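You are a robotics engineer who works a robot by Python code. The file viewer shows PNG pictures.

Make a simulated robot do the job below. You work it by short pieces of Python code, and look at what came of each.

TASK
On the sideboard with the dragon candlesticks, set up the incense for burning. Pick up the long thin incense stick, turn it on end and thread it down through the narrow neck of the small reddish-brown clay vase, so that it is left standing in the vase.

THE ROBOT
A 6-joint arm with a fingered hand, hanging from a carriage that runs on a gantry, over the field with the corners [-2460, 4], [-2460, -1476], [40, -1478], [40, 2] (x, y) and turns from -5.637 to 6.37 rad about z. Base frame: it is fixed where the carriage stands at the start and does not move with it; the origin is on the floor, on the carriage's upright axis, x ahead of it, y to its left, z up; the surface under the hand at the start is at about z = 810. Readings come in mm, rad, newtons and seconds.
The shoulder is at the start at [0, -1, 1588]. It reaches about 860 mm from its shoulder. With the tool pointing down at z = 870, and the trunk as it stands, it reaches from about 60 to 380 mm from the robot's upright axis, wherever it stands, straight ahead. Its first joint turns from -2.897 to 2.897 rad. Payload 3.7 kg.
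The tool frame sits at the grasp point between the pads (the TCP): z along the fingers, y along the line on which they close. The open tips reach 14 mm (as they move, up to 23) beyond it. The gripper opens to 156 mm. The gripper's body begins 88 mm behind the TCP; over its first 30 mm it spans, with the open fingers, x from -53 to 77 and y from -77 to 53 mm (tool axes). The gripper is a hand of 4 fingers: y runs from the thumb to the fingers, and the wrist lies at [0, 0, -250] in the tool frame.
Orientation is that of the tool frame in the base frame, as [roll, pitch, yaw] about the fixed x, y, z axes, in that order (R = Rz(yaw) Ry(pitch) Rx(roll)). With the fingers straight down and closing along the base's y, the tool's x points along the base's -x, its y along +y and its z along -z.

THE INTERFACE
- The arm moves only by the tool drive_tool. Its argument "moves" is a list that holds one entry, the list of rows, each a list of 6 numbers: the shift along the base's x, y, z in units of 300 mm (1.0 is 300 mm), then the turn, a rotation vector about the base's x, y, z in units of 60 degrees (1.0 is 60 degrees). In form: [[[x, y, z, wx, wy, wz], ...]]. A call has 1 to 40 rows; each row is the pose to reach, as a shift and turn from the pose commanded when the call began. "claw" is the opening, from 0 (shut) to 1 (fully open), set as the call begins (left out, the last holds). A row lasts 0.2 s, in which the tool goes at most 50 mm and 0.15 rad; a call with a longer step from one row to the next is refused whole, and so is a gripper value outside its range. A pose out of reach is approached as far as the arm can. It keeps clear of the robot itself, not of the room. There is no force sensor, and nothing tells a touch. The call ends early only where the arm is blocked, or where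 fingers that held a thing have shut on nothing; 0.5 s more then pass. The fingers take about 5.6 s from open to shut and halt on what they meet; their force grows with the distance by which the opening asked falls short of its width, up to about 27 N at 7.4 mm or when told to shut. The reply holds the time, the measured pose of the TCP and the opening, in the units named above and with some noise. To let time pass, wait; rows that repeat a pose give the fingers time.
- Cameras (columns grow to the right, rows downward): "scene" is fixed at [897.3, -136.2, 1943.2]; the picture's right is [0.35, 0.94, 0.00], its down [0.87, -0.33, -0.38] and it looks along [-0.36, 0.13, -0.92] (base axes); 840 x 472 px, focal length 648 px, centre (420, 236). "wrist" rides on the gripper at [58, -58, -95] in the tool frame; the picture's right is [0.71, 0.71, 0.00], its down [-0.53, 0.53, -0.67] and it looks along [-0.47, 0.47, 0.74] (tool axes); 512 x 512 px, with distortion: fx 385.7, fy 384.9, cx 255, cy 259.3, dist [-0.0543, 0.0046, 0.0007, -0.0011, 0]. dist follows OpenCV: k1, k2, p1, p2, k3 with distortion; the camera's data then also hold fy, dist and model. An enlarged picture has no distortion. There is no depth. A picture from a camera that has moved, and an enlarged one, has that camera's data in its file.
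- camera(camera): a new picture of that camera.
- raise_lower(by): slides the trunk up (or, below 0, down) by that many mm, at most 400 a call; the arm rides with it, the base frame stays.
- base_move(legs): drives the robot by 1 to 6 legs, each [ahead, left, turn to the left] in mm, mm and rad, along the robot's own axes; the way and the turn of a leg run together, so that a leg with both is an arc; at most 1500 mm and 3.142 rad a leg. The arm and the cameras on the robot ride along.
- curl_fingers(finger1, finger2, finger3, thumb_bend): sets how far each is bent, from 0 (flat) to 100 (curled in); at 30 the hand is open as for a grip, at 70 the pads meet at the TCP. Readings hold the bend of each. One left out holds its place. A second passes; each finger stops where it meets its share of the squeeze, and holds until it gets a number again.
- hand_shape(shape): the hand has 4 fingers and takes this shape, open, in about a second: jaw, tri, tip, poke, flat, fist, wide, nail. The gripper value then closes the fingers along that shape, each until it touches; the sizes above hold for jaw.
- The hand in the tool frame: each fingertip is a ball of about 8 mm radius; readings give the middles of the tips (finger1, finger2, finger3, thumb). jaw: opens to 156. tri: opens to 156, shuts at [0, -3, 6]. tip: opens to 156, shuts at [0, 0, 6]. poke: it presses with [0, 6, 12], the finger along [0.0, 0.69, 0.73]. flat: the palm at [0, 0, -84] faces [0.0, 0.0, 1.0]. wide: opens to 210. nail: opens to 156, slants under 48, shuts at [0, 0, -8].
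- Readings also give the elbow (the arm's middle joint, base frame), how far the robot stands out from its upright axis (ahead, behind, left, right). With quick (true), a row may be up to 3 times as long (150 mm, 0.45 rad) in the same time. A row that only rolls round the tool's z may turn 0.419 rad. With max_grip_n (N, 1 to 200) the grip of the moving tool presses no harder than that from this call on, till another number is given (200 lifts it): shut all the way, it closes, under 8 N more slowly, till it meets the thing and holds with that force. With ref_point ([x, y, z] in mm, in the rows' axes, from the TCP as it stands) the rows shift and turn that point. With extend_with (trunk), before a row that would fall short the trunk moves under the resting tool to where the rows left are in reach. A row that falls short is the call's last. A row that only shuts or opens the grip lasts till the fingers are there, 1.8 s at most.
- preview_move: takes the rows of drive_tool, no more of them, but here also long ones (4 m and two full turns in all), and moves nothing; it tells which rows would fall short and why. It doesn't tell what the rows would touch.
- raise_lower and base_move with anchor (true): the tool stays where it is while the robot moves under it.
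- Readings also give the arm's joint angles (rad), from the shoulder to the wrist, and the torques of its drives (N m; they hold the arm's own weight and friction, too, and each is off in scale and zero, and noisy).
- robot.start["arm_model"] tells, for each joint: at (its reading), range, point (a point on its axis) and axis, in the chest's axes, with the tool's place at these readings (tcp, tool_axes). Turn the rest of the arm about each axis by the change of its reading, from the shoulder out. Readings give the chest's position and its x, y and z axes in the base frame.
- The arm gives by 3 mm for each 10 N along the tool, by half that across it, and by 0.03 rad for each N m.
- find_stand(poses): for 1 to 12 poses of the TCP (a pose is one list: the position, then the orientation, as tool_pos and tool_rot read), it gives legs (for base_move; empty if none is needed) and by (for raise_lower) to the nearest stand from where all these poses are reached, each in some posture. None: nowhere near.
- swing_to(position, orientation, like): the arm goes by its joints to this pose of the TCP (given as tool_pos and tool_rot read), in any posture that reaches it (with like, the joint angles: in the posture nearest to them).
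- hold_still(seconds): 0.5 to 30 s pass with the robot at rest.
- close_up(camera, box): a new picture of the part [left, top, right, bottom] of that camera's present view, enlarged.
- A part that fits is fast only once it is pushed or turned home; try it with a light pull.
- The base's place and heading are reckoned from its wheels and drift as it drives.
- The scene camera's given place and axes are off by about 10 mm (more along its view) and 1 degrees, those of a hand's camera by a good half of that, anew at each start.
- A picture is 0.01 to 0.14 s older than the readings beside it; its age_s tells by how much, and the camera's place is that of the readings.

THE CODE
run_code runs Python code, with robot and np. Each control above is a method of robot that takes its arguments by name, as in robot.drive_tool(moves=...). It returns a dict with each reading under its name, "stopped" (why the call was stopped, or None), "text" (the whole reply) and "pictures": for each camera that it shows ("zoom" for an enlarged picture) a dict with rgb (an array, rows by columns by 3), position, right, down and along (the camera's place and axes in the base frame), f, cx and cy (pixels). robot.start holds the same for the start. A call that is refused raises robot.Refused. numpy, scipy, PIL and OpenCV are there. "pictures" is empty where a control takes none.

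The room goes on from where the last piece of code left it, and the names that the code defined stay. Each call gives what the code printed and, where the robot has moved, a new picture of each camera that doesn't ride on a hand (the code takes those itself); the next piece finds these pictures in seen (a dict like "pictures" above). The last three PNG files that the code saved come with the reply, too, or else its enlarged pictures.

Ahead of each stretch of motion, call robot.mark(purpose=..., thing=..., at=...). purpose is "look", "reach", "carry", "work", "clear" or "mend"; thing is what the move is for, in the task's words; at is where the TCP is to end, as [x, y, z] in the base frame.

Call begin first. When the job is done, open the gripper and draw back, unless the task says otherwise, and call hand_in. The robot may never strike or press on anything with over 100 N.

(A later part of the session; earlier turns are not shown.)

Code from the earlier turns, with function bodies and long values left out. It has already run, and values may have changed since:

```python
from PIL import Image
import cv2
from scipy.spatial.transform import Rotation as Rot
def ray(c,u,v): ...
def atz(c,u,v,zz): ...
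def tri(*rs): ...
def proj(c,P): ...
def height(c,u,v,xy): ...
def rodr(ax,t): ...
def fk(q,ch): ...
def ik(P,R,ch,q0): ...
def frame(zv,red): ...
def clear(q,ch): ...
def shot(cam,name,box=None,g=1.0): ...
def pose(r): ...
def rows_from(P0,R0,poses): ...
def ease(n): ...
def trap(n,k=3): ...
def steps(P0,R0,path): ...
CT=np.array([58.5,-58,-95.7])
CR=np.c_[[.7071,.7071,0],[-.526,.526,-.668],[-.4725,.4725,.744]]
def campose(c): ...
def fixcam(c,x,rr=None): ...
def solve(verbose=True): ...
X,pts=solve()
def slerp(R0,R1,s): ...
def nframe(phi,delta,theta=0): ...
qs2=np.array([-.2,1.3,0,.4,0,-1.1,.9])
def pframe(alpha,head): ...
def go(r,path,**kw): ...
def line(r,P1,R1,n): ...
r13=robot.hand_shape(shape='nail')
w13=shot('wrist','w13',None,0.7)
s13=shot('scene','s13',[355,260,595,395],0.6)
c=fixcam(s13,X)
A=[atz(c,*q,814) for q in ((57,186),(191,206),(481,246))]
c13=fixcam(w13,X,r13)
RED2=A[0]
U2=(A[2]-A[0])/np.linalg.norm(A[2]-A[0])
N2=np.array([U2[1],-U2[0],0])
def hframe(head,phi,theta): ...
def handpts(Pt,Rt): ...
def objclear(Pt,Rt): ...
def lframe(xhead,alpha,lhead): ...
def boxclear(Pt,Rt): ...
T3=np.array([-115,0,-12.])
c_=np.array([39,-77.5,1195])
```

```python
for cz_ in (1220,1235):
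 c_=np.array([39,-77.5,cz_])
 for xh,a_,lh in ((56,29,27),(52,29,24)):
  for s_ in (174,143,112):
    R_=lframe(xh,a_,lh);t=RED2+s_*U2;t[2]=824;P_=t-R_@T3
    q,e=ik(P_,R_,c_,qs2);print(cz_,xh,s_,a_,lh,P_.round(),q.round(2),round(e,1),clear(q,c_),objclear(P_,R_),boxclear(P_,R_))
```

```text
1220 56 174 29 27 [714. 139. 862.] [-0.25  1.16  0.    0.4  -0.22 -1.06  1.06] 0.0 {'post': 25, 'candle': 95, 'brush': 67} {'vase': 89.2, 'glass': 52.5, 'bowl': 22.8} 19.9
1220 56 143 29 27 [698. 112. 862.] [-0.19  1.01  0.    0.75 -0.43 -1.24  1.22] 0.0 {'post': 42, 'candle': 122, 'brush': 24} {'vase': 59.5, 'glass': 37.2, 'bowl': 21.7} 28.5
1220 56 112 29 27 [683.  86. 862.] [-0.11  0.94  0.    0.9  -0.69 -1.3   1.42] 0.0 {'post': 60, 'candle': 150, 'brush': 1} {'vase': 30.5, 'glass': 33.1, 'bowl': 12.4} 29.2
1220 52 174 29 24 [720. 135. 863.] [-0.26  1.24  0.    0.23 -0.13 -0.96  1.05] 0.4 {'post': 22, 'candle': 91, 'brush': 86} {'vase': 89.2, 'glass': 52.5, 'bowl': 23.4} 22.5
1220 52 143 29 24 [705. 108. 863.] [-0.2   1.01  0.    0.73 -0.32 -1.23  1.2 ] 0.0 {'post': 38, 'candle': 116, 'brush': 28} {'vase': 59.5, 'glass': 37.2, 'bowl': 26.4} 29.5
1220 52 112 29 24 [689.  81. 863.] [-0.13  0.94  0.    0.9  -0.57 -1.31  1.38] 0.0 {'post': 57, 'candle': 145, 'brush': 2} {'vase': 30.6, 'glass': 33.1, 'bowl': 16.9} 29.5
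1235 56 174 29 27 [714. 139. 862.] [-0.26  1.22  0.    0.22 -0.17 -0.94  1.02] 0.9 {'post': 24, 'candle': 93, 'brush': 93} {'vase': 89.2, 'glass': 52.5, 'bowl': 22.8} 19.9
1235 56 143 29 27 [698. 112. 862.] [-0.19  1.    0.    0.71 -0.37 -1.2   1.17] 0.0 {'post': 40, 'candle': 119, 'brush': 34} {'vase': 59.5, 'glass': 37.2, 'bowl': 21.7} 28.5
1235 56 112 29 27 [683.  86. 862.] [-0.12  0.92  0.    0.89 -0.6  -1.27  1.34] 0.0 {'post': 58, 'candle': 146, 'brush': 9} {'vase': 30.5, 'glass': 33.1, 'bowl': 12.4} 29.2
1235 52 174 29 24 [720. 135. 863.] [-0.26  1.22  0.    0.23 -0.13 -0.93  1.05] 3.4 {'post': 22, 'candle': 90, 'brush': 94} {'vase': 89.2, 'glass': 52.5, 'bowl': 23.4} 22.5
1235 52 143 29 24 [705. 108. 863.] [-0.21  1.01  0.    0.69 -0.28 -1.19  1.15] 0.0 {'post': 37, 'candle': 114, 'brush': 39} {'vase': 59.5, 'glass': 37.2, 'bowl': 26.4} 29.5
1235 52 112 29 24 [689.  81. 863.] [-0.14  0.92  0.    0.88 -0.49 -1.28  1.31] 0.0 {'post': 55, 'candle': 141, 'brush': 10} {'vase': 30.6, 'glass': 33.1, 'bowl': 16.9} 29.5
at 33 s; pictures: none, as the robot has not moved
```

```python
RD0=lframe(56,29,27);t=RED2+170*U2;t[2]=824;PD0=t-RD0@T3
robot.mark(purpose='mend',thing='incense stick',at=PD0.round().tolist())
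r14=go(r13,line(r13,PD0+[0,0,71+22],RD0,16),claw=0.115,max_grip_n=10);print(r14['fingertips'])
r14=robot.raise_lower(by=-71);print(r14['text'])
w14=shot('wrist','w14',None,0.7)
s14=shot('scene','s14',[400,270,600,382],0.6)
```

```text
aim [712.015 135.724 955.267] got [711.6, 136.4, 953.5] rot err [ 0.001 -0.002  0.   ] None 18.0 [-0.239, 1.122, 0.0, 0.555, -0.295, -1.166, 1.131]
[[114.1, -0.2, -10.6], [-0.2, 16.9, -8.0], [-114.5, 0.1, -10.9], [0.0, -17.4, -7.7]]
time_s: 38.1
tool_pos: [710.8, 135.3, 883.0]
tool_rot: [2.878, -0.44, 1.037]
width: 18.0
shape: nail
bend: [0.0, 71.0, 1.0, 59.0]
fingertips: [[114.1, -0.2, -10.6], [-0.2, 16.9, -8.0], [-114.5, 0.1, -10.9], [0.0, -17.4, -7.7]]
joint angles: [-0.239, 1.117, 0.0, 0.569, -0.297, -1.173, 1.134]
joint torques: [0.12, 21.17, 0.16, 5.76, 0.26, 0.61, -0.2]
elbow: [350.5, -2.5, 1107.0]
trunk travel left (down, up): [-292.0, 387.0]
robot x, y, heading: [38.1, -79.7, -0.001]
stands out: [731.0, 94.0, 316.0, 94.0]
chest position: [37.9, -76.4, 1226.2]
chest axes: [[1.0, -0.0033, 0.0], [0.0033, 1.0, 0.0], [0.0, 0.0, 1.0]]
at 38 s; pictures: scene, w14.png, s14.png
```

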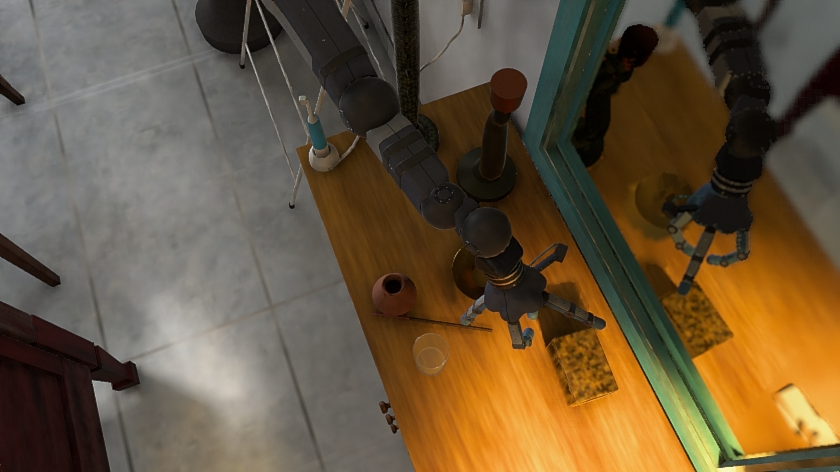

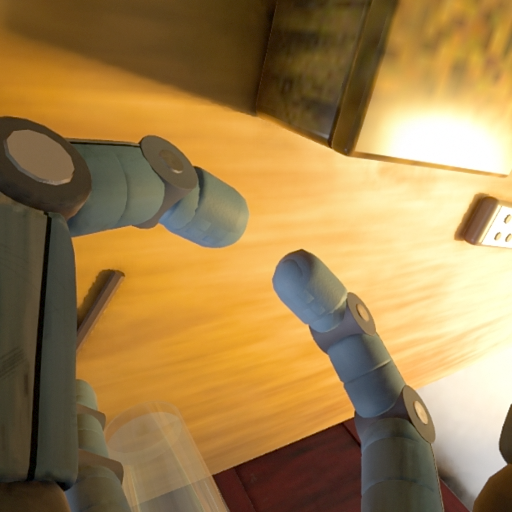

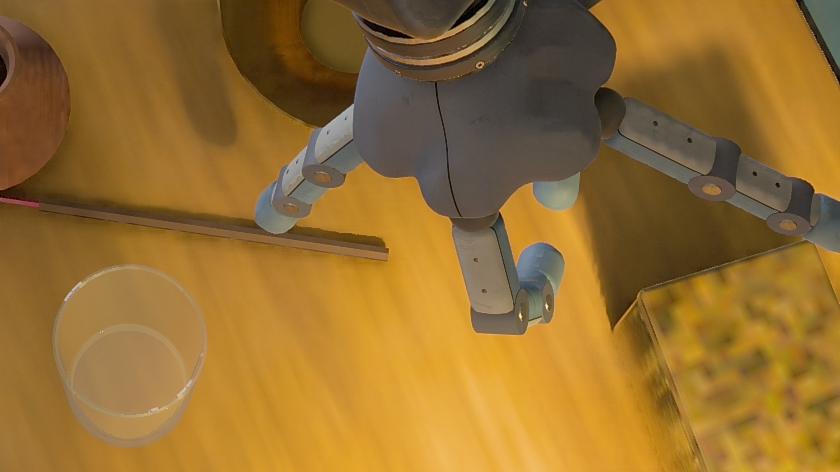

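```python
P,R=pose(r14);T3=np.array(r14['fingertips'][2]);c=fixcam(s14,X)
t=P+R@T3;tv=atz(c,275,214,t[2]);print(t,tv,'perp',(t-RED2)@N2,(tv-RED2)@N2)
cw=fixcam(w14,X,r14)
for q in ((171,161),(38,157),(363,314),(421,413)):
    o,d=ray(cw,*q);o=R.T@(o-P);d=R.T@d;print(o+d*(10.5-o[0])/d[0])
print('tip',atz(cw,118,274,814),atz(c,388,256,814),tri(ray(cw,118,274),ray(c,388,256)))
for q in ((292,208),(322,177)):
    o,d=ray(c,*q);o=R.T@(o-P);d=R.T@d;print(o+d*(10.5-o[1])/d[1])
w14a=shot('wrist','w14a',[150,140,370,360],0.7)
```

```text
[653.443  43.645 843.775] [650.879  43.393 843.775] perp -0.36411038216985314 -2.4541697783444802
[ 10.5   -38.674 -18.362]
[ 10.5   -58.01  -42.947]
[ 10.5    33.5   -18.436]
[ 10.5    54.273 -43.064]
tip [679.336  84.424 814.   ] [678.758  85.023 814.   ] (array([679.059,  84.914, 814.881]), [0.14323501618816362, 0.1432350161882198])
[-96.676  10.5   -36.922]
[-75.698  10.5   -60.444]
at 38 s; pictures: w14a.png
```

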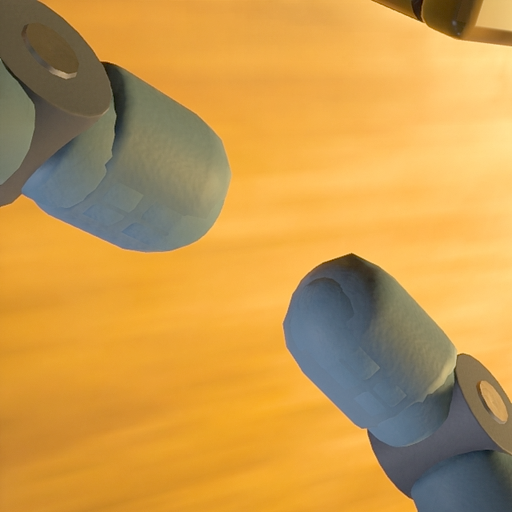

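```python
def handpts(Pt,Rt):
    segs=[[(-40,0,-90),(-76,0,-58),(-97,0,-35),(-114.5,0,-11)],[(40,0,-90),(76,0,-58),(97,0,-35),(114.5,0,-11)],[(0,40,-90),(0,56,-43),(0,36,-18),(0,17,-8)],[(0,-40,-90),(0,-57,-43),(0,-37,-18),(0,-17,-8)]]
    return [np.vstack([np.linspace(s[i],s[i+1],8) for i in range(len(s)-1)])@Rt.T+Pt for s in segs]
RD1=lframe(53,25,19);chn=np.array(r14['chest position'])
D0=RED2+170*U2+1.8*N2;D0[2]=824.3;D1=RED2+107*U2+2*N2;D1[2]=824.3
for s_,R_ in ((D0,RD0),(D1,RD1)):
    q,e=ik(s_-R_@T3,R_,chn,qs2);print(q,e,clear(q,chn),objclear(s_-R_@T3,R_))
assert min(clear(q,chn).values())>8
path=[]
for s in ease(5):
    R_=slerp(R,RD0,s);path.append((t+(D0-t)*np.array([min(1,1.6*s),min(1,1.6*s),s])-R_@T3,R_))
for s in trap(12):
    R_=slerp(RD0,RD1,s);path.append((D0+(D1-D0)*s-R_@T3,R_))
robot.mark(purpose='mend',thing='incense stick',at=path[-1][0].round().tolist())
r15=go(r14,path);print(r15['fingertips'],r15['joint torques'])
w15=shot('wrist','w15',None,0.7)
s15=shot('scene','s15',[325,265,545,389],0.6)
```

```text
[-0.24   1.149  0.     0.415 -0.229 -1.058  1.061] 2.3679375401523687e-13 {'post': 27, 'candle': 99, 'brush': 69} {'vase': 85.6, 'glass': 48.7, 'bowl': 25.1}
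[-0.179  0.965  0.     0.814 -0.282 -1.337  1.114] 6.205484494062127e-14 {'post': 43, 'candle': 123, 'brush': 18} {'vase': 27.2, 'glass': 31.8, 'bowl': 12.0}
aim [688.628  78.096 854.515] got [689.9, 77.7, 855.1] rot err [ 0.002 -0.002 -0.001] None 18.0 [-0.18, 0.965, 0.0, 0.819, -0.3, -1.34, 1.131]
[[114.1, -0.2, -10.6], [-0.2, 16.9, -8.0], [-115.3, 0.4, -11.4], [0.0, -17.4, -7.7]] [0.34, 20.94, -0.15, 5.94, 0.11, 0.5, -0.09]
at 42 s; pictures: scene, w15.png, s15.png
```

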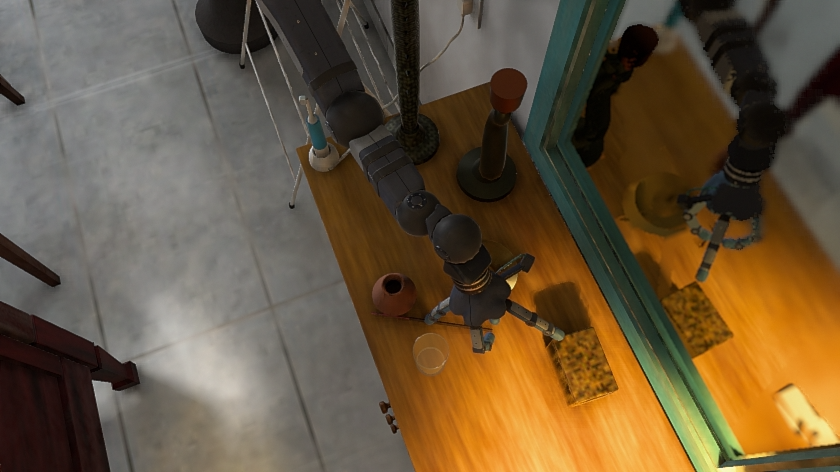

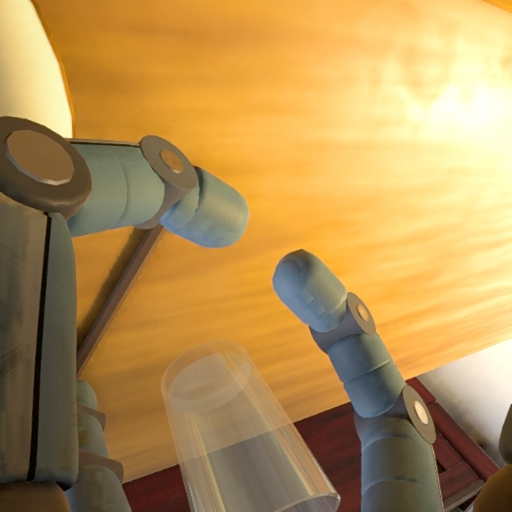

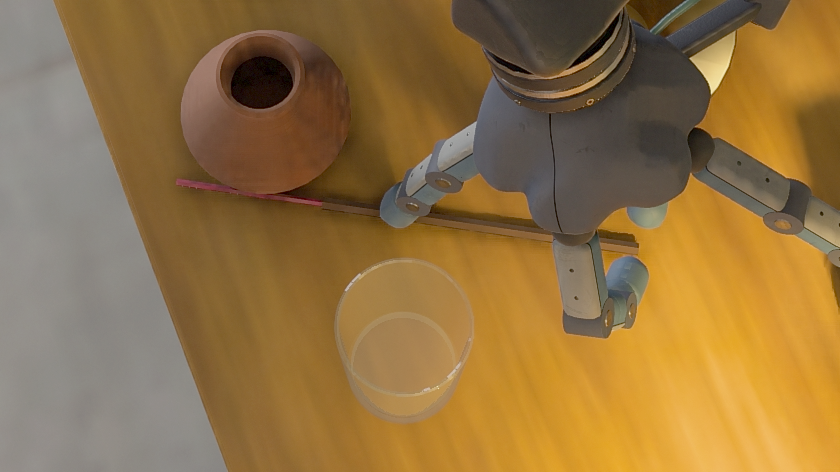

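```python
P,R=pose(r15);c=fixcam(s15,X)
print([atz(c,*q,814) for q in ((177,182),(322,204),(638,248))])
t=P+R@np.array(r15['fingertips'][2]);tv=atz(c,399,208,t[2]);print(t,tv,(t-RED2)@N2,(tv-RED2)@N2,(t-RED2)@U2,P+R@T3)
s15a=shot('scene','s15a',[400,295,470,335],0.6)
s15b=shot('scene','s15b',[640,220,780,300],0.6)
```

```text
[array([ 567.71 , -103.319,  814.   ]), array([603.157, -43.703, 814.   ]), array([677.687,  85.293, 814.   ])]
[624.732 -13.177 824.788] [621.075 -11.953 824.788] 3.347950454529169 -0.4290150715042519 106.43797598959227 [625.131 -12.303 824.547]
at 42 s; pictures: s15a.png, s15b.png
```

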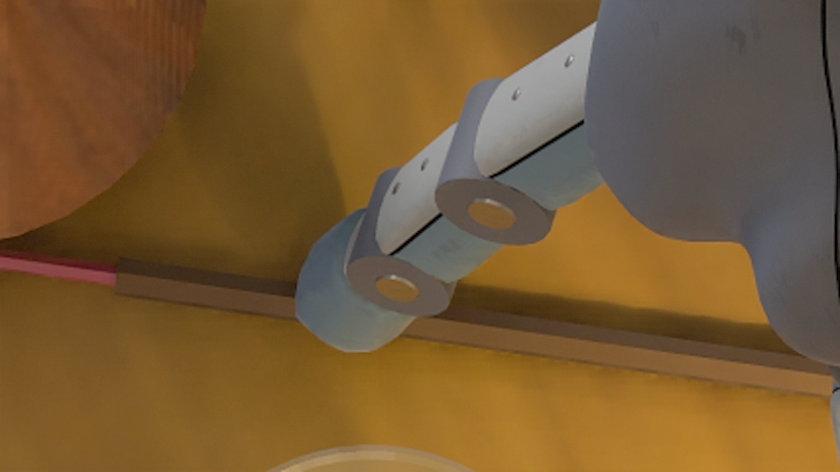

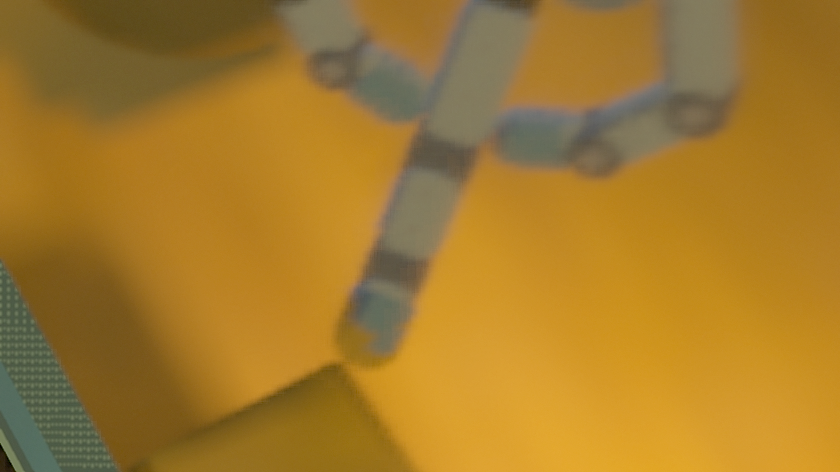

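```python
RED2=np.array([567.9,-103.4,814.])
for xh,s_,a_,lh in ((50,234,46,34),(50,234,46,38),(50,234,50,38),(56,234,48,38),(50,200,38,30),(50,200,40,32),(50,165,30,24),(50,165,32,26)):
    R_=lframe(xh,a_,lh);t=RED2+s_*U2;t[2]=821;P_=t-R_@T3
    q,e=ik(P_,R_,chn,qs2);print(xh,s_,a_,lh,P_.round(),q.round(2),round(e,1),clear(q,chn),objclear(P_,R_),boxclear(P_,R_),(R_@np.array([-.8,0,-.6])).round(2))
```

```text
50 234 46 34 [738. 172. 893.] [-0.21  1.02  0.    0.64 -0.42 -0.85  1.34] 0.0 {'post': 34, 'candle': 110, 'brush': 35} {'vase': 143.3, 'glass': 98.2, 'bowl': 28.9} 8.5 [-0.68 -0.72 -0.14]
50 234 46 38 [738. 170. 894.] [-0.18  1.08  0.    0.51 -0.49 -0.79  1.37] 0.0 {'post': 43, 'candle': 123, 'brush': 47} {'vase': 142.8, 'glass': 96.8, 'bowl': 29.9} 9.1 [-0.67 -0.73 -0.15]
50 234 50 38 [734. 167. 900.] [-0.16  0.98  0.    0.71 -0.56 -0.8   1.44] 0.0 {'post': 48, 'candle': 132, 'brush': 19} {'vase': 140.5, 'glass': 95.4, 'bowl': 28.3} 14.8 [-0.66 -0.72 -0.21]
56 234 48 38 [727. 177. 895.] [-0.18  0.98  0.    0.71 -0.54 -0.84  1.34] 0.0 {'post': 42, 'candle': 122, 'brush': 23} {'vase': 141.9, 'glass': 97.6, 'bowl': 27.4} 11.0 [-0.6  -0.78 -0.16]
50 200 38 30 [728. 149. 879.] [-0.22  1.05  0.    0.61 -0.34 -0.99  1.27] 0.0 {'post': 32, 'candle': 107, 'brush': 44} {'vase': 113.8, 'glass': 71.1, 'bowl': 21.8} 9.9 [-0.7  -0.72  0.01]
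50 200 40 32 [726. 148. 883.] [-0.19  1.02  0.    0.68 -0.43 -0.99  1.34] 0.0 {'post': 39, 'candle': 118, 'brush': 32} {'vase': 112.9, 'glass': 71.0, 'bowl': 21.8} 13.4 [-0.69 -0.72 -0.03]
50 165 30 24 [717. 124. 863.] [-0.23  1.1   0.    0.52 -0.2  -1.09  1.14] 0.0 {'post': 29, 'candle': 101, 'brush': 56} {'vase': 80.6, 'glass': 47.8, 'bowl': 24.1} 31.0 [-0.7  -0.7   0.16]
50 165 32 26 [715. 123. 867.] [-0.21  1.04  0.    0.64 -0.3  -1.12  1.21] 0.0 {'post': 35, 'candle': 111, 'brush': 40} {'vase': 80.5, 'glass': 47.8, 'bowl': 24.2} 33.9 [-0.7  -0.7   0.12]
at 42 s; pictures: none, as the robot has not moved
```

```python
RE0=lframe(53,48,36);RE1=lframe(53,32,26)
E0=RED2+235*U2+2.8*N2;E0[2]=821
t=P+R@T3
path=[]
for s in trap(12):
    u=0.5-0.5*np.cos(np.pi*s)
    R_=slerp(R,RE0,u);path.append((t+(E0-t)*u+[0,0,22*np.sin(np.pi*s)]-R_@T3,R_))
for p_,R_ in path:
    q,e=ik(p_,R_,chn,qs2);tt=p_+R_@T3;print(round((tt-RED2)@U2),round(tt[2]),round(e,1),clear(q,chn),objclear(p_,R_),boxclear(p_,R_))
    assert min(clear(q,chn).values())>5 and boxclear(p_,R_)>5
robot.mark(purpose='mend',thing='incense stick',at=path[-1][0].round().tolist())
r16=go(r15,path);print(r16['fingertips'],r16['joint torques'])
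w16=shot('wrist','w16',None,0.7)
s16=shot('scene','s16',[440,290,570,363],0.6)
```

```text
108 827 0.0 {'post': 44, 'candle': 125, 'brush': 19} {'vase': 28.0, 'glass': 30.3, 'bowl': 15.3} 15.0
111 831 0.0 {'post': 45, 'candle': 126, 'brush': 20} {'vase': 29.7, 'glass': 29.8, 'bowl': 20.1} 21.5
120 837 0.0 {'post': 46, 'candle': 129, 'brush': 22} {'vase': 37.7, 'glass': 29.1, 'bowl': 29.2} 33.8
134 842 0.0 {'post': 47, 'candle': 130, 'brush': 25} {'vase': 50.8, 'glass': 30.8, 'bowl': 39.9} 48.2
152 844 0.0 {'post': 47, 'candle': 130, 'brush': 26} {'vase': 67.5, 'glass': 36.9, 'bowl': 36.1} 48.7
171 845 0.0 {'post': 46, 'candle': 129, 'brush': 27} {'vase': 86.4, 'glass': 47.5, 'bowl': 31.0} 38.0
191 843 0.0 {'post': 45, 'candle': 126, 'brush': 27} {'vase': 105.4, 'glass': 61.0, 'bowl': 28.6} 31.1
209 840 0.0 {'post': 43, 'candle': 124, 'brush': 26} {'vase': 121.8, 'glass': 74.9, 'bowl': 29.0} 25.3
223 834 0.0 {'post': 41, 'candle': 121, 'brush': 26} {'vase': 133.9, 'glass': 86.8, 'bowl': 30.4} 21.3
232 828 0.0 {'post': 40, 'candle': 119, 'brush': 26} {'vase': 141.2, 'glass': 94.2, 'bowl': 31.2} 17.1
235 823 0.0 {'post': 40, 'candle': 119, 'brush': 26} {'vase': 143.3, 'glass': 96.5, 'bowl': 31.0} 13.3
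235 821 0.0 {'post': 39, 'candle': 118, 'brush': 26} {'vase': 143.5, 'glass': 96.9, 'bowl': 30.6} 11.1
aim [734.428 173.38  895.057] got [735.4, 174.3, 896.2] rot err [-0.007  0.006  0.002] None 18.3 [-0.199, 0.998, 0.0, 0.688, -0.48, -0.843, 1.342]
[[114.1, -0.2, -10.6], [-0.2, 16.9, -8.0], [-115.3, 0.4, -11.4], [0.0, -17.4, -7.7]] [-0.13, 20.98, -0.59, 6.16, 0.24, 0.74, -0.08]
at 45 s; pictures: scene, w16.png, s16.png
```

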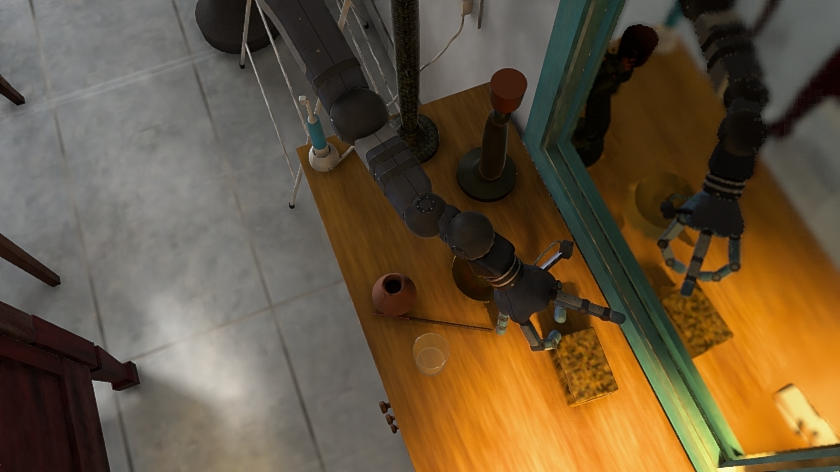

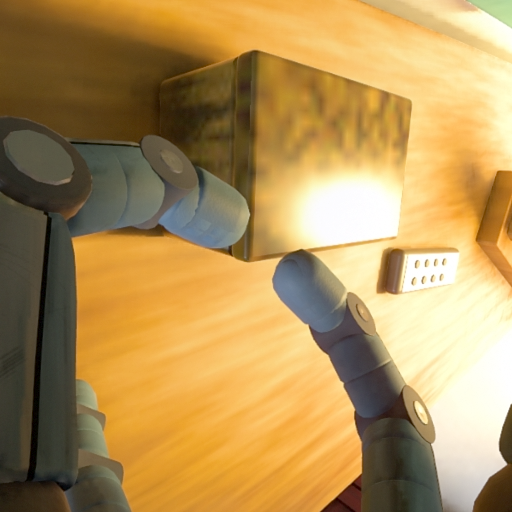

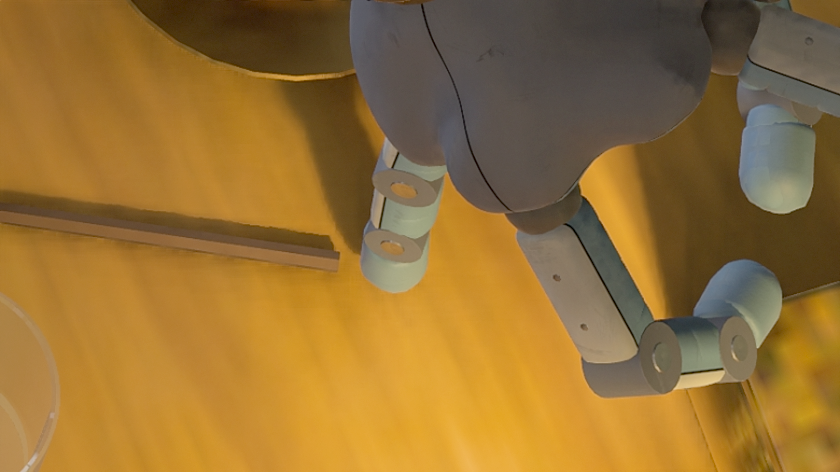

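```python
P,R=pose(r16);T3=np.array(r16['fingertips'][2]);c=fixcam(s16,X)
t=P+R@T3;tv=atz(c,394,261,t[2]);te=atz(c,339,261.5,813.5);print(t,tv,te,(t-RED2)@N2,(tv-te)@N2,(tv-te)@U2)
lat=-(tv-te)@N2
E0=t+lat*N2-3*U2;E0[2]=819.5
E1=E0-((tv-te)@U2-3-8+62)*U2;print(E0,E1)
assert abs(lat)<4
path=[(t+(E0-t)*s-R@T3,R) for s in (0.5,1)]
for s in trap(14):
    R_=slerp(R,RE1,s);path.append((E0+(E1-E0)*s-R_@T3,R_))
print(min(boxclear(*p) for p in path))
robot.mark(purpose='mend',thing='incense stick',at=path[-1][0].round().tolist())
r17=go(r16,path);print(r17['fingertips'],r17['joint torques'])
w17=shot('wrist','w17',None,0.7)
s17=shot('scene','s17',[325,265,545,389],0.6)
```

```text
[688.681  97.852 822.734] [685.419  97.688 822.734] [678.201  85.475 813.5  ] 3.36370633632165 0.10850152476859719 14.186485292930012
[687.08   95.313 819.5  ] [654.34   38.944 819.5  ]
5.0
aim [714.834 127.085 864.176] got [711.9, 127.7, 863.0] rot err [ 0.004 -0.009  0.003] None 18.3 [-0.222, 1.011, 0.0, 0.691, -0.304, -1.127, 1.173]
[[114.1, -0.2, -10.6], [-0.2, 16.9, -8.0], [-114.3, -0.4, -9.8], [0.0, -17.4, -7.7]] [0.52, 20.83, -0.45, 5.88, 0.27, 0.45, -0.15]
at 48 s; pictures: scene, w17.png, s17.png
```

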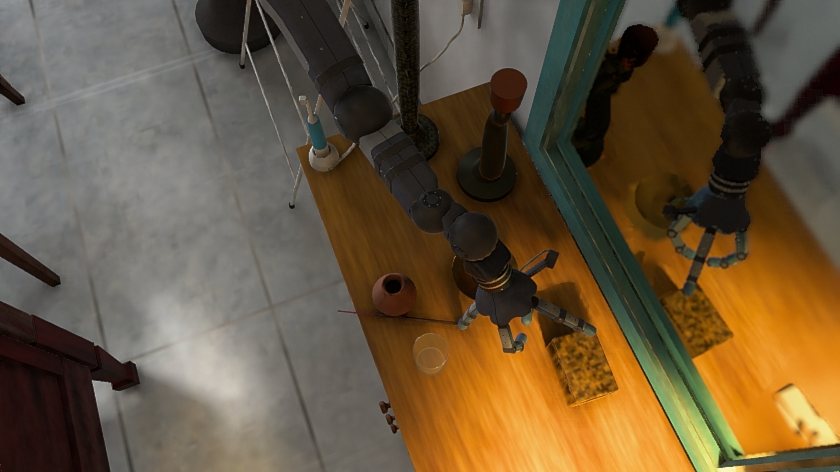

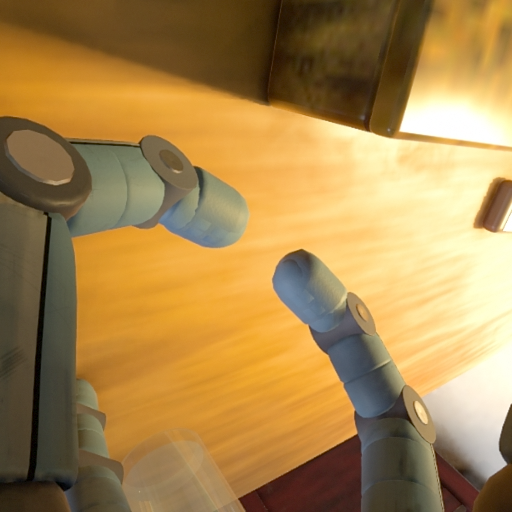

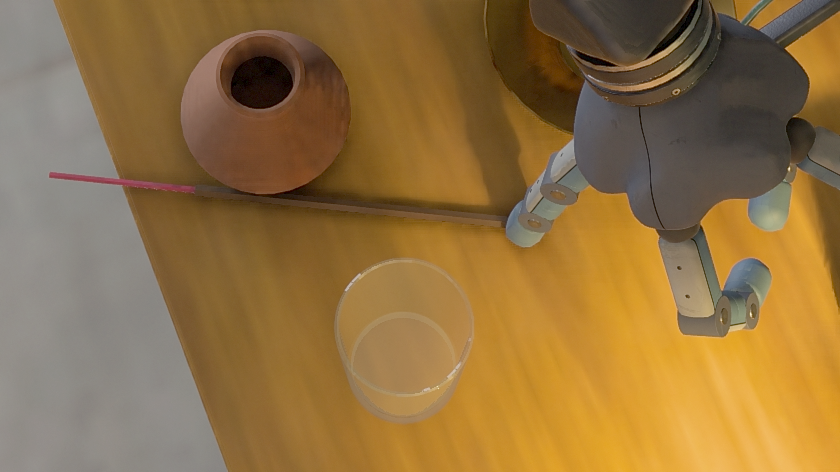

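```python
c=fixcam(s17,X);A=[atz(c,*q,813.5) for q in ((50,175.5),(194,190),(506,222))];print(A)
RED3=A[0];U3=(A[2]-A[0])/np.linalg.norm(A[2]-A[0]);N3=np.array([U3[1],-U3[0],0]);print(U3,np.degrees(np.arctan2(U3[1],U3[0])))
for s_ in (203,207):
 for head in (74,77,80):
  for phi,th in ((4,0.5),):
    R_=hframe(head,phi,th);P_=RED3+s_*U3;P_[2]=811
    q,e=ik(P_,R_,chn-[0,0,42],qs2);print(s_,head,phi,q.round(2),round(e,1),clear(q,chn-[0,0,42]),objclear(P_,R_))
RN=hframe(77,4,0.5);PN=RED3+205*U3+1.5*N3;PN[2]=811
P,R=pose(r17);Pe=PN+[0,0,42+10]
path=[(P+(Pe-P)*s+[0,0,16*np.sin(np.pi*s**0.7)],slerp(R,RN,s)) for s in trap(13)]
q=np.array(r17['joint angles'])
for p_,R_ in path:
    q,e=ik(p_,R_,chn,q);print((p_+R_@T3).round(),q.round(2),round(e,1),clear(q,chn),objclear(p_,R_),boxclear(p_,R_))
```

```text
[array([ 542.171, -157.988,  813.5  ]), array([574.209, -97.202, 813.5  ]), array([643.235,  33.165, 813.5  ])]
[0.467 0.884 0.   ] 62.13422538620546
203 74 4 [-0.22  1.2   0.    0.37  0.38 -1.5   0.11] 0.0 {'post': 33, 'candle': 108, 'brush': 42} {'vase': 0.7, 'glass': 4.2, 'bowl': 3.3}
203 77 4 [-0.22  1.2   0.    0.39  0.38 -1.51  0.06] 0.0 {'post': 33, 'candle': 108, 'brush': 40} {'vase': 5.8, 'glass': 6.8, 'bowl': 6.1}
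203 80 4 [-0.21  1.19  0.    0.4   0.37 -1.52  0.02] 0.0 {'post': 34, 'candle': 109, 'brush': 39} {'vase': 10.7, 'glass': 9.6, 'bowl': 1.7}
207 74 4 [-0.21  1.22  0.    0.33  0.3  -1.48  0.19] 0.0 {'post': 34, 'candle': 110, 'brush': 45} {'vase': 1.4, 'glass': 7.7, 'bowl': -0.0}
207 77 4 [-0.21  1.21  0.    0.36  0.29 -1.5   0.14] 0.0 {'post': 34, 'candle': 110, 'brush': 43} {'vase': 6.5, 'glass': 10.4, 'bowl': 2.8}
207 80 4 [-0.21  1.2   0.    0.38  0.28 -1.51  0.1 ] 0.0 {'post': 35, 'candle': 111, 'brush': 41} {'vase': 11.6, 'glass': 13.1, 'bowl': 3.7}
[650.  35. 823.] [-0.21  1.02  0.    0.69 -0.33 -1.15  1.18] 0.0 {'post': 34, 'candle': 110, 'brush': 35} {'vase': 78.0, 'glass': 44.8, 'bowl': 25.8} 36.1
[647.  26. 831.] [-0.2   1.03  0.    0.7  -0.38 -1.2   1.19] 0.0 {'post': 38, 'candle': 116, 'brush': 37} {'vase': 69.0, 'glass': 38.4, 'bowl': 31.7} 38.5
[643.  14. 841.] [-0.18  1.06  0.    0.68 -0.44 -1.25  1.2 ] 0.0 {'post': 43, 'candle': 124, 'brush': 41} {'vase': 56.9, 'glass': 30.4, 'bowl': 34.5} 38.0
[638.   1. 848.] [-0.16  1.08  0.    0.65 -0.5  -1.29  1.2 ] 0.0 {'post': 47, 'candle': 130, 'brush': 46} {'vase': 46.0, 'glass': 24.6, 'bowl': 33.5} 35.5
[634. -11. 854.] [-0.15  1.11  0.    0.62 -0.55 -1.33  1.19] 0.0 {'post': 51, 'candle': 136, 'brush': 52} {'vase': 36.7, 'glass': 21.1, 'bowl': 33.0} 32.4
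[630. -23. 859.] [-0.14  1.13  0.    0.58 -0.57 -1.36  1.16] 0.0 {'post': 53, 'candle': 140, 'brush': 57} {'vase': 29.6, 'glass': 20.3, 'bowl': 32.1} 30.0
[627. -35. 863.] [-0.13  1.16  0.    0.54 -0.58 -1.39  1.12] 0.0 {'post': 55, 'candle': 143, 'brush': 63} {'vase': 24.2, 'glass': 21.5, 'bowl': 30.8} 29.5
[624. -47. 866.] [-0.12  1.17  0.    0.5  -0.56 -1.42  1.06] 0.0 {'post': 57, 'candle': 145, 'brush': 67} {'vase': 20.9, 'glass': 22.2, 'bowl': 29.3} 31.5
[621. -58. 868.] [-0.12  1.18  0.    0.47 -0.52 -1.45  0.99] 0.0 {'post': 57, 'candle': 146, 'brush': 69} {'vase': 19.1, 'glass': 23.6, 'bowl': 27.9} 36.4
[618. -69. 870.] [-0.12  1.19  0.    0.46 -0.46 -1.49  0.89] 0.0 {'post': 57, 'candle': 145, 'brush': 70} {'vase': 19.1, 'glass': 21.2, 'bowl': 27.1} 43.9
[615. -80. 872.] [-0.13  1.18  0.    0.47 -0.35 -1.54  0.75] 0.0 {'post': 55, 'candle': 142, 'brush': 68} {'vase': 20.8, 'glass': 13.6, 'bowl': 27.5} 54.0
[614. -86. 873.] [-0.14  1.15  0.    0.52 -0.21 -1.6   0.6 ] 1.3 {'post': 51, 'candle': 137, 'brush': 63} {'vase': 22.8, 'glass': 8.8, 'bowl': 28.7} 61.7
[613. -90. 873.] [-0.14  1.15  0.    0.53 -0.25 -1.61  0.62] 3.0 {'post': 53, 'candle': 140, 'brush': 61} {'vase': 24.0, 'glass': 6.4, 'bowl': 29.6} 65.6
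at 48 s; pictures: none, as the robot has not moved
```

```python
RN=hframe(77.5,3.5,0.7);PN=RED3+205*U3+1.0*N3;PN[2]=811
Pe=PN+[0,0,37]
path=[(P+(Pe-P)*s+[0,0,14*np.sin(np.pi*s**0.7)],slerp(R,RN,s)) for s in trap(14)]
q=np.array(r17['joint angles'])
for p_,R_ in path[-6:]:
    q,e=ik(p_,R_,chn,q);print(q.round(2),round(e,1),clear(q,chn),objclear(p_,R_))
robot.mark(purpose='mend',thing='incense stick',at=PN.round().tolist())
r18=go(r17,path);print(r18['fingertips'],r18['joint torques'])
w18=shot('wrist','w18',None,0.7)
s18=shot('scene','s18',[355,255,555,367],0.6)
```

```text
[-0.13  1.17  0.    0.47 -0.48 -1.4   0.97] 0.0 {'post': 56, 'candle': 143, 'brush': 66} {'vase': 15.1, 'glass': 22.4, 'bowl': 18.1}
[-0.13  1.18  0.    0.44 -0.43 -1.43  0.88] 0.0 {'post': 55, 'candle': 143, 'brush': 68} {'vase': 13.2, 'glass': 22.9, 'bowl': 16.3}
[-0.13  1.18  0.    0.43 -0.35 -1.46  0.77] 0.0 {'post': 54, 'candle': 141, 'brush': 69} {'vase': 12.9, 'glass': 18.1, 'bowl': 15.4}
[-0.15  1.17  0.    0.43 -0.19 -1.51  0.59] 0.0 {'post': 50, 'candle': 135, 'brush': 68} {'vase': 14.2, 'glass': 12.1, 'bowl': 16.0}
[-0.18  1.18  0.    0.4   0.09 -1.51  0.32] 0.0 {'post': 42, 'candle': 123, 'brush': 72} {'vase': 15.8, 'glass': 8.3, 'bowl': 17.7}
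[-0.19  1.21  0.    0.34  0.16 -1.49  0.25] 0.0 {'post': 40, 'candle': 120, 'brush': 79} {'vase': 16.9, 'glass': 6.5, 'bowl': 18.9}
aim [638.872  22.773 848.   ] got [639.7, 22.3, 848.6] rot err [-0.004 -0.001  0.002] None 18.3 [-0.201, 1.215, 0.0, 0.337, 0.222, -1.489, 0.195]
[[114.1, -0.2, -10.6], [-0.2, 16.9, -8.0], [-114.9, 0.0, -11.2], [0.0, -17.4, -7.7]] [-0.2, 21.93, -0.43, 5.62, 0.14, 0.01, -0.19]
at 52 s; pictures: scene, w18.png, s18.png
```

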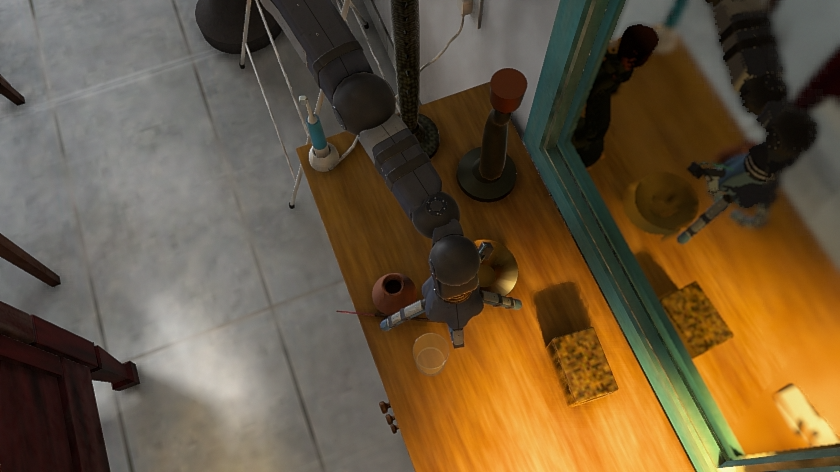

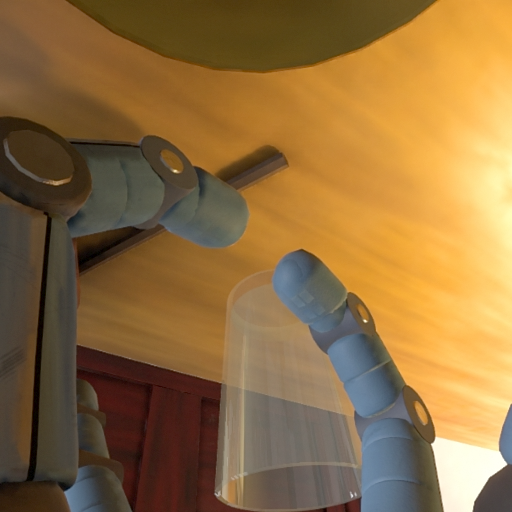

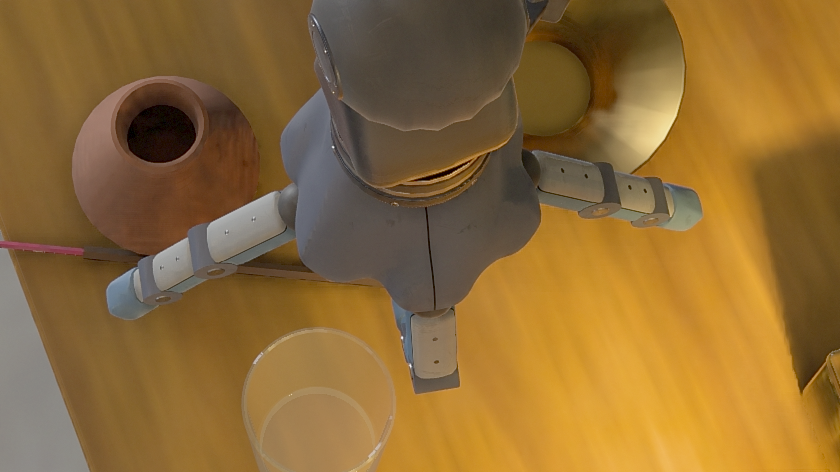

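```python
P,R=pose(r18);cw=fixcam(w18,X,r18)
for zz in (812.5,814): print(zz,atz(cw,282,160,zz),atz(cw,82,269,zz))
print(tri(ray(cw,282,160),ray(fixcam(s17,X),506,222)))
def toolcam(c):
    c2=dict(c);M=Rot.from_rotvec(X[9:12]).as_matrix()@CR;c2.update(position=CT+X[6:9],right=M[:,0],down=M[:,1],along=M[:,2]);return c2
w18a=shot('wrist','w18a',[150,120,370,340],0.7)
im=np.clip((w18a['rgb']/255.)**0.7*255,0,255).astype('uint8').copy();tc=toolcam(w18a)
for t_ in ([0,17,-8],[0,-17,-8]):
    u=proj(tc,t_);d=np.linalg.norm(t_-tc['position']);cv2.circle(im,tuple(int(v) for v in u),int(8*tc['f']/d),(255,0,0),1)
Image.fromarray(im).save('w18a.png')
```

```text
812.5 [643.892  31.142 812.5  ] [596.825 -61.907 812.5  ]
814 [643.273  31.762 814.   ] [596.764 -60.184 814.   ]
(array([643.211,  32.567, 814.967]), [0.5256938232152768, 0.5256938232151376])
at 52 s; pictures: w18a.png
```

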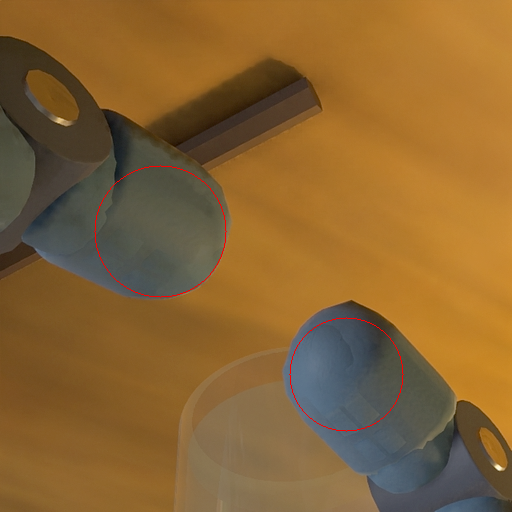

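```python
robot.mark(purpose='reach',thing='incense stick',at=[638,21,811])
r19=robot.raise_lower(by=-28);print(r19['text'])
w19=shot('wrist','w19',None,0.7)
w19a=shot('wrist','w19a',[150,120,370,340],0.7)
s19=shot('scene','s19',[355,255,555,367],0.6)
```

```text
time_s: 52.7
tool_pos: [639.7, 21.5, 820.2]
tool_rot: [3.079, -0.008, 1.355]
width: 18.3
shape: nail
bend: [0.0, 71.0, 2.0, 59.0]
fingertips: [[114.1, -0.2, -10.6], [-0.2, 16.9, -8.0], [-114.9, 0.0, -11.2], [0.0, -17.4, -7.7]]
joint angles: [-0.199, 1.222, 0.0, 0.316, 0.199, -1.477, 0.216]
joint torques: [0.25, 20.85, -0.12, 6.12, -0.01, 0.06, -0.1]
elbow: [363.1, -13.6, 1111.3]
trunk travel left (down, up): [-264.0, 415.0]
robot x, y, heading: [38.1, -79.7, -0.001]
stands out: [669.0, 94.0, 226.0, 94.0]
chest position: [38.7, -76.5, 1196.9]
chest axes: [[1.0, -0.0033, 0.0], [0.0033, 1.0, 0.0], [0.0, 0.0, 1.0]]
at 53 s; pictures: scene, w19.png, w19a.png, s19.png
```

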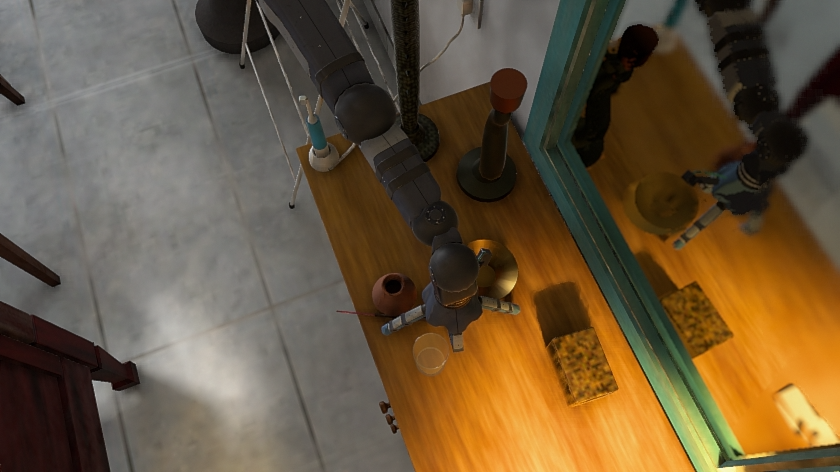

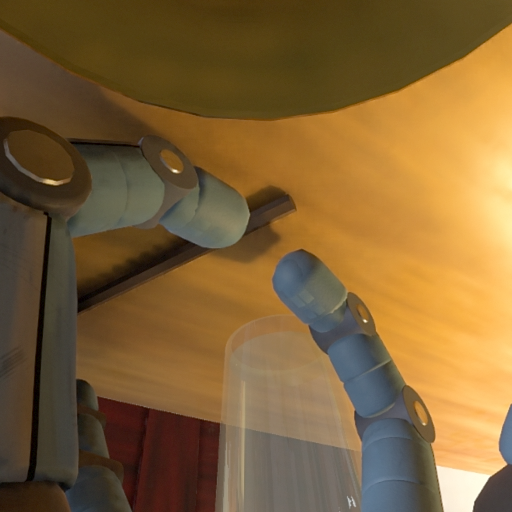

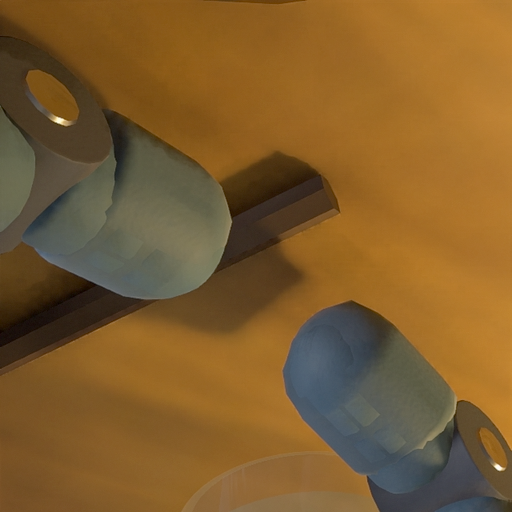

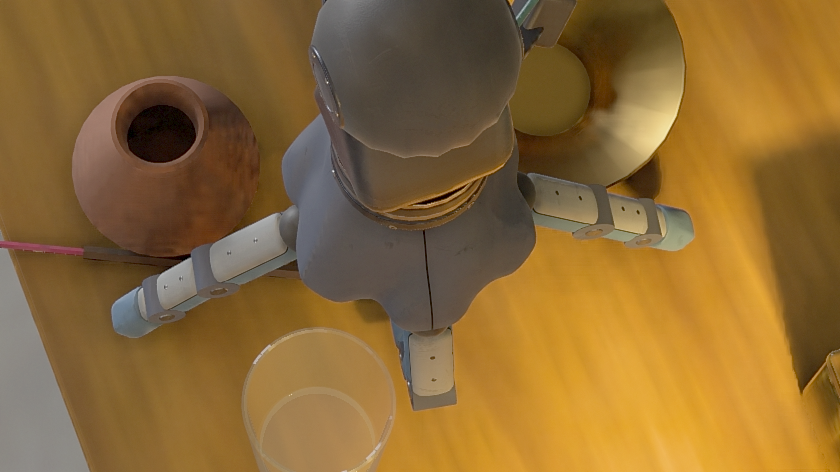

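```python
c19=fixcam(w19a,X,r19)
print(tri(ray(fixcam(w18a,X,r18),312,93),ray(c19,331,193)),atz(c19,331,193,813.5),atz(c19,0,354,813.5))
END=atz(c19,331,193,813.7)
PN=END-12.5*U3;PN[2]=810.7
robot.mark(purpose='reach',thing='incense stick',at=PN.round().tolist())
P,R=pose(r19);RN=hframe(77.5,3.5,0.3)
path=[(P+(PN-P)*np.array([min(1,2*s),min(1,2*s),s]),slerp(R,RN,s)) for s in ease(5)]
r20=go(r19,path);print(r20['fingertips'],r20['joint torques'])
w20a=shot('wrist','w20a',[150,120,370,340],0.7)
```

```text
(array([643.207,  33.367, 815.738]), [0.11735089007264976, 0.11735089007271876]) [644.477  32.286 813.5  ] [617.755 -19.086 813.5  ]
aim [638.528  21.339 810.7  ] got [638.1, 21.2, 811.2] rot err [ 0.002 -0.002  0.002] None 18.3 [-0.19, 1.232, 0.0, 0.255, 0.129, -1.428, 0.278]
[[114.1, -0.2, -10.6], [-0.2, 16.9, -8.0], [-114.9, 0.0, -11.2], [0.0, -17.4, -7.7]] [0.11, 21.19, -0.37, 5.65, 0.13, -0.05, -0.09]
at 54 s; pictures: scene, w20a.png
```

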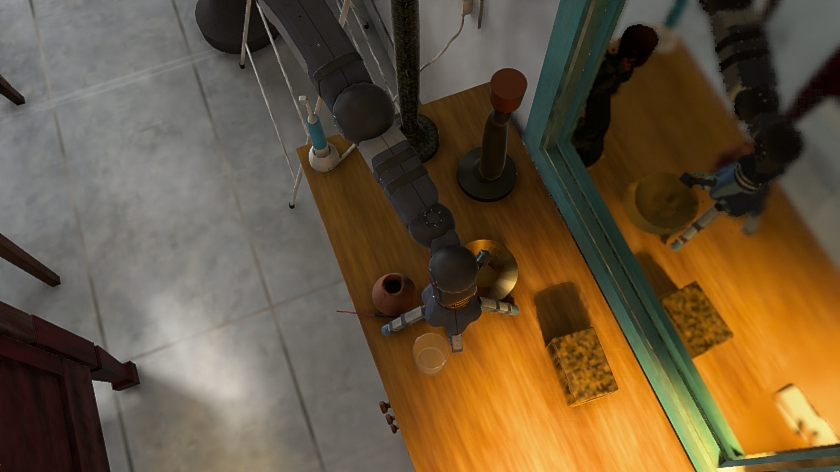

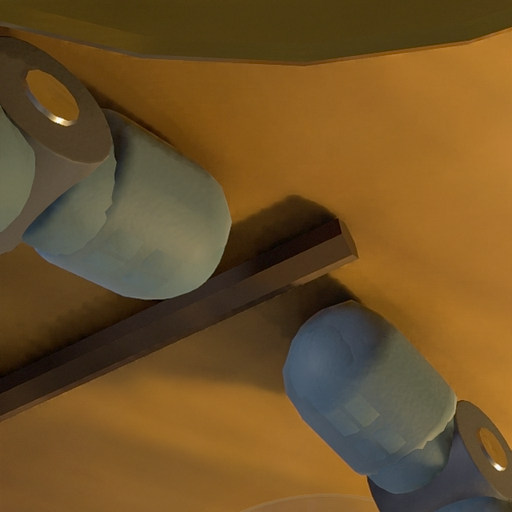

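```python
c20=fixcam(w20a,X,r20);print(tri(ray(fixcam(w18a,X,r18),312,93),ray(c19,331,193),ray(c20,347,240)))
P,R=pose(r20);R2=R@Rot.from_euler('x',-np.radians(0.5)).as_matrix()
r21=go(r20,[(P+[0,0,-1],slerp(R,R2,.6)),(P+[0,0,-2],R2)]);print(r21['fingertips'],r21['joint torques'])
w21a=shot('wrist','w21a',[150,120,370,340],0.7)
def shift(a,b,box):
    l,t,r_,bt=box;A=cv2.cvtColor(a['rgb'],cv2.COLOR_RGB2GRAY);B=cv2.cvtColor(b['rgb'],cv2.COLOR_RGB2GRAY)
    m=cv2.matchTemplate(B[t-20:bt+20,l-20:r_+20],A[t:bt,l:r_],cv2.TM_CCOEFF_NORMED);y,x=np.unravel_index(m.argmax(),m.shape);return x-20,y-20
print(shift(w20a,w21a,(80,170,215,285)),shift(w20a,w21a,(300,330,420,450)))
```

```text
(array([643.045,  33.223, 815.783]), [0.09914060668960266, 0.33360220505730803, 0.43258026879965217])
aim [638.1  21.2 809.2] got [637.9, 22.2, 810.1] rot err [0.004 0.008 0.   ] None 18.7 [-0.19, 1.222, 0.0, 0.281, 0.136, -1.44, 0.271]
[[114.1, -0.2, -10.6], [-0.2, 16.9, -8.0], [-114.9, 0.0, -11.2], [0.1, -17.6, -9.7]] [0.47, 20.3, -0.15, 4.65, -0.03, 0.27, 0.01]
(np.int64(3), np.int64(7)) (np.int64(0), np.int64(0))
at 55 s; pictures: scene, w21a.png
```

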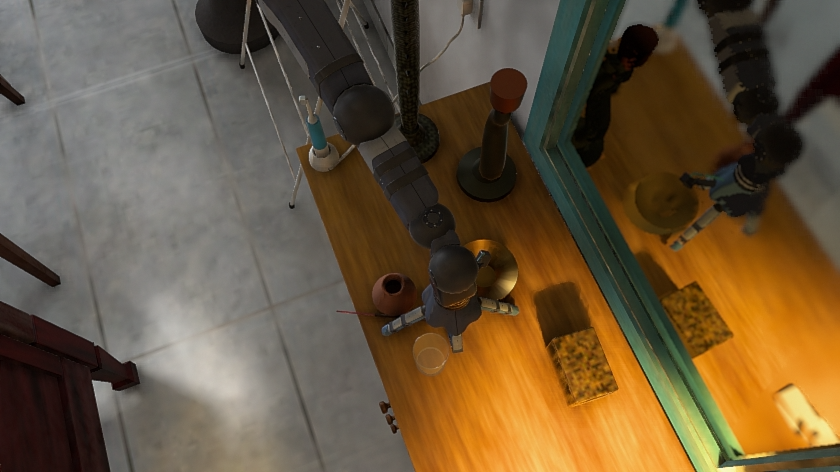

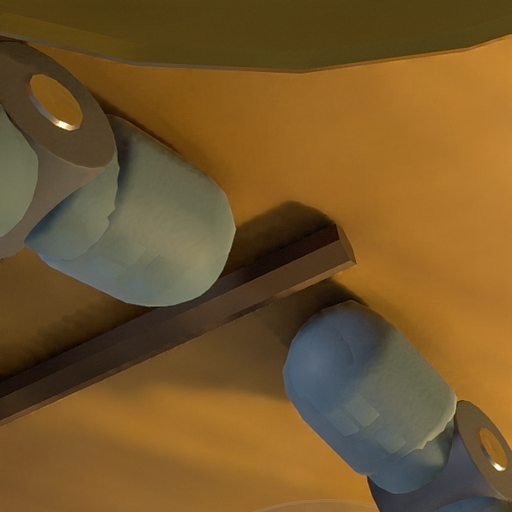

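```python
robot.mark(purpose='reach',thing='incense stick',at=[638,22,810])
r22=robot.drive_tool(moves=[[[0,0,0,0,0,0]]],claw=0,max_grip_n=5);print(r22['text'])
w22a=shot('wrist','w22a',[150,120,370,340],0.7)
w22=shot('wrist','w22',None,0.7)
s22=shot('scene','s22',[325,265,545,389],0.6)
```

```text
time_s: 56.4
tool_pos: [638.2, 21.9, 810.4]
tool_rot: [3.069, -0.007, 1.351]
width: 1.7
shape: nail
bend: [10.0, 75.0, 9.0, 63.0]
fingertips: [[108.4, 0.4, -5.0], [0.5, 7.7, -7.6], [-110.0, -0.1, -7.0], [-0.1, -8.8, -9.3]]
joint angles: [-0.204, 1.19, 0.0, 0.349, 0.23, -1.47, 0.19]
joint torques: [0.22, 19.49, 0.0, 4.67, -0.03, -0.06, -0.06]
elbow: [362.8, -12.5, 1103.4]
joints allow a turn about the tool's z of: [2.793, -3.316]
trunk travel left (down, up): [-264.0, 415.0]
robot x, y, heading: [38.1, -79.7, -0.001]
stands out: [661.0, 94.0, 219.0, 94.0]
chest position: [38.8, -77.8, 1196.4]
chest axes: [[1.0, -0.0033, 0.0002], [0.0033, 1.0, 0.0], [-0.0002, 0.0, 1.0]]
at 56 s; pictures: scene, w22a.png, w22.png, s22.png
```

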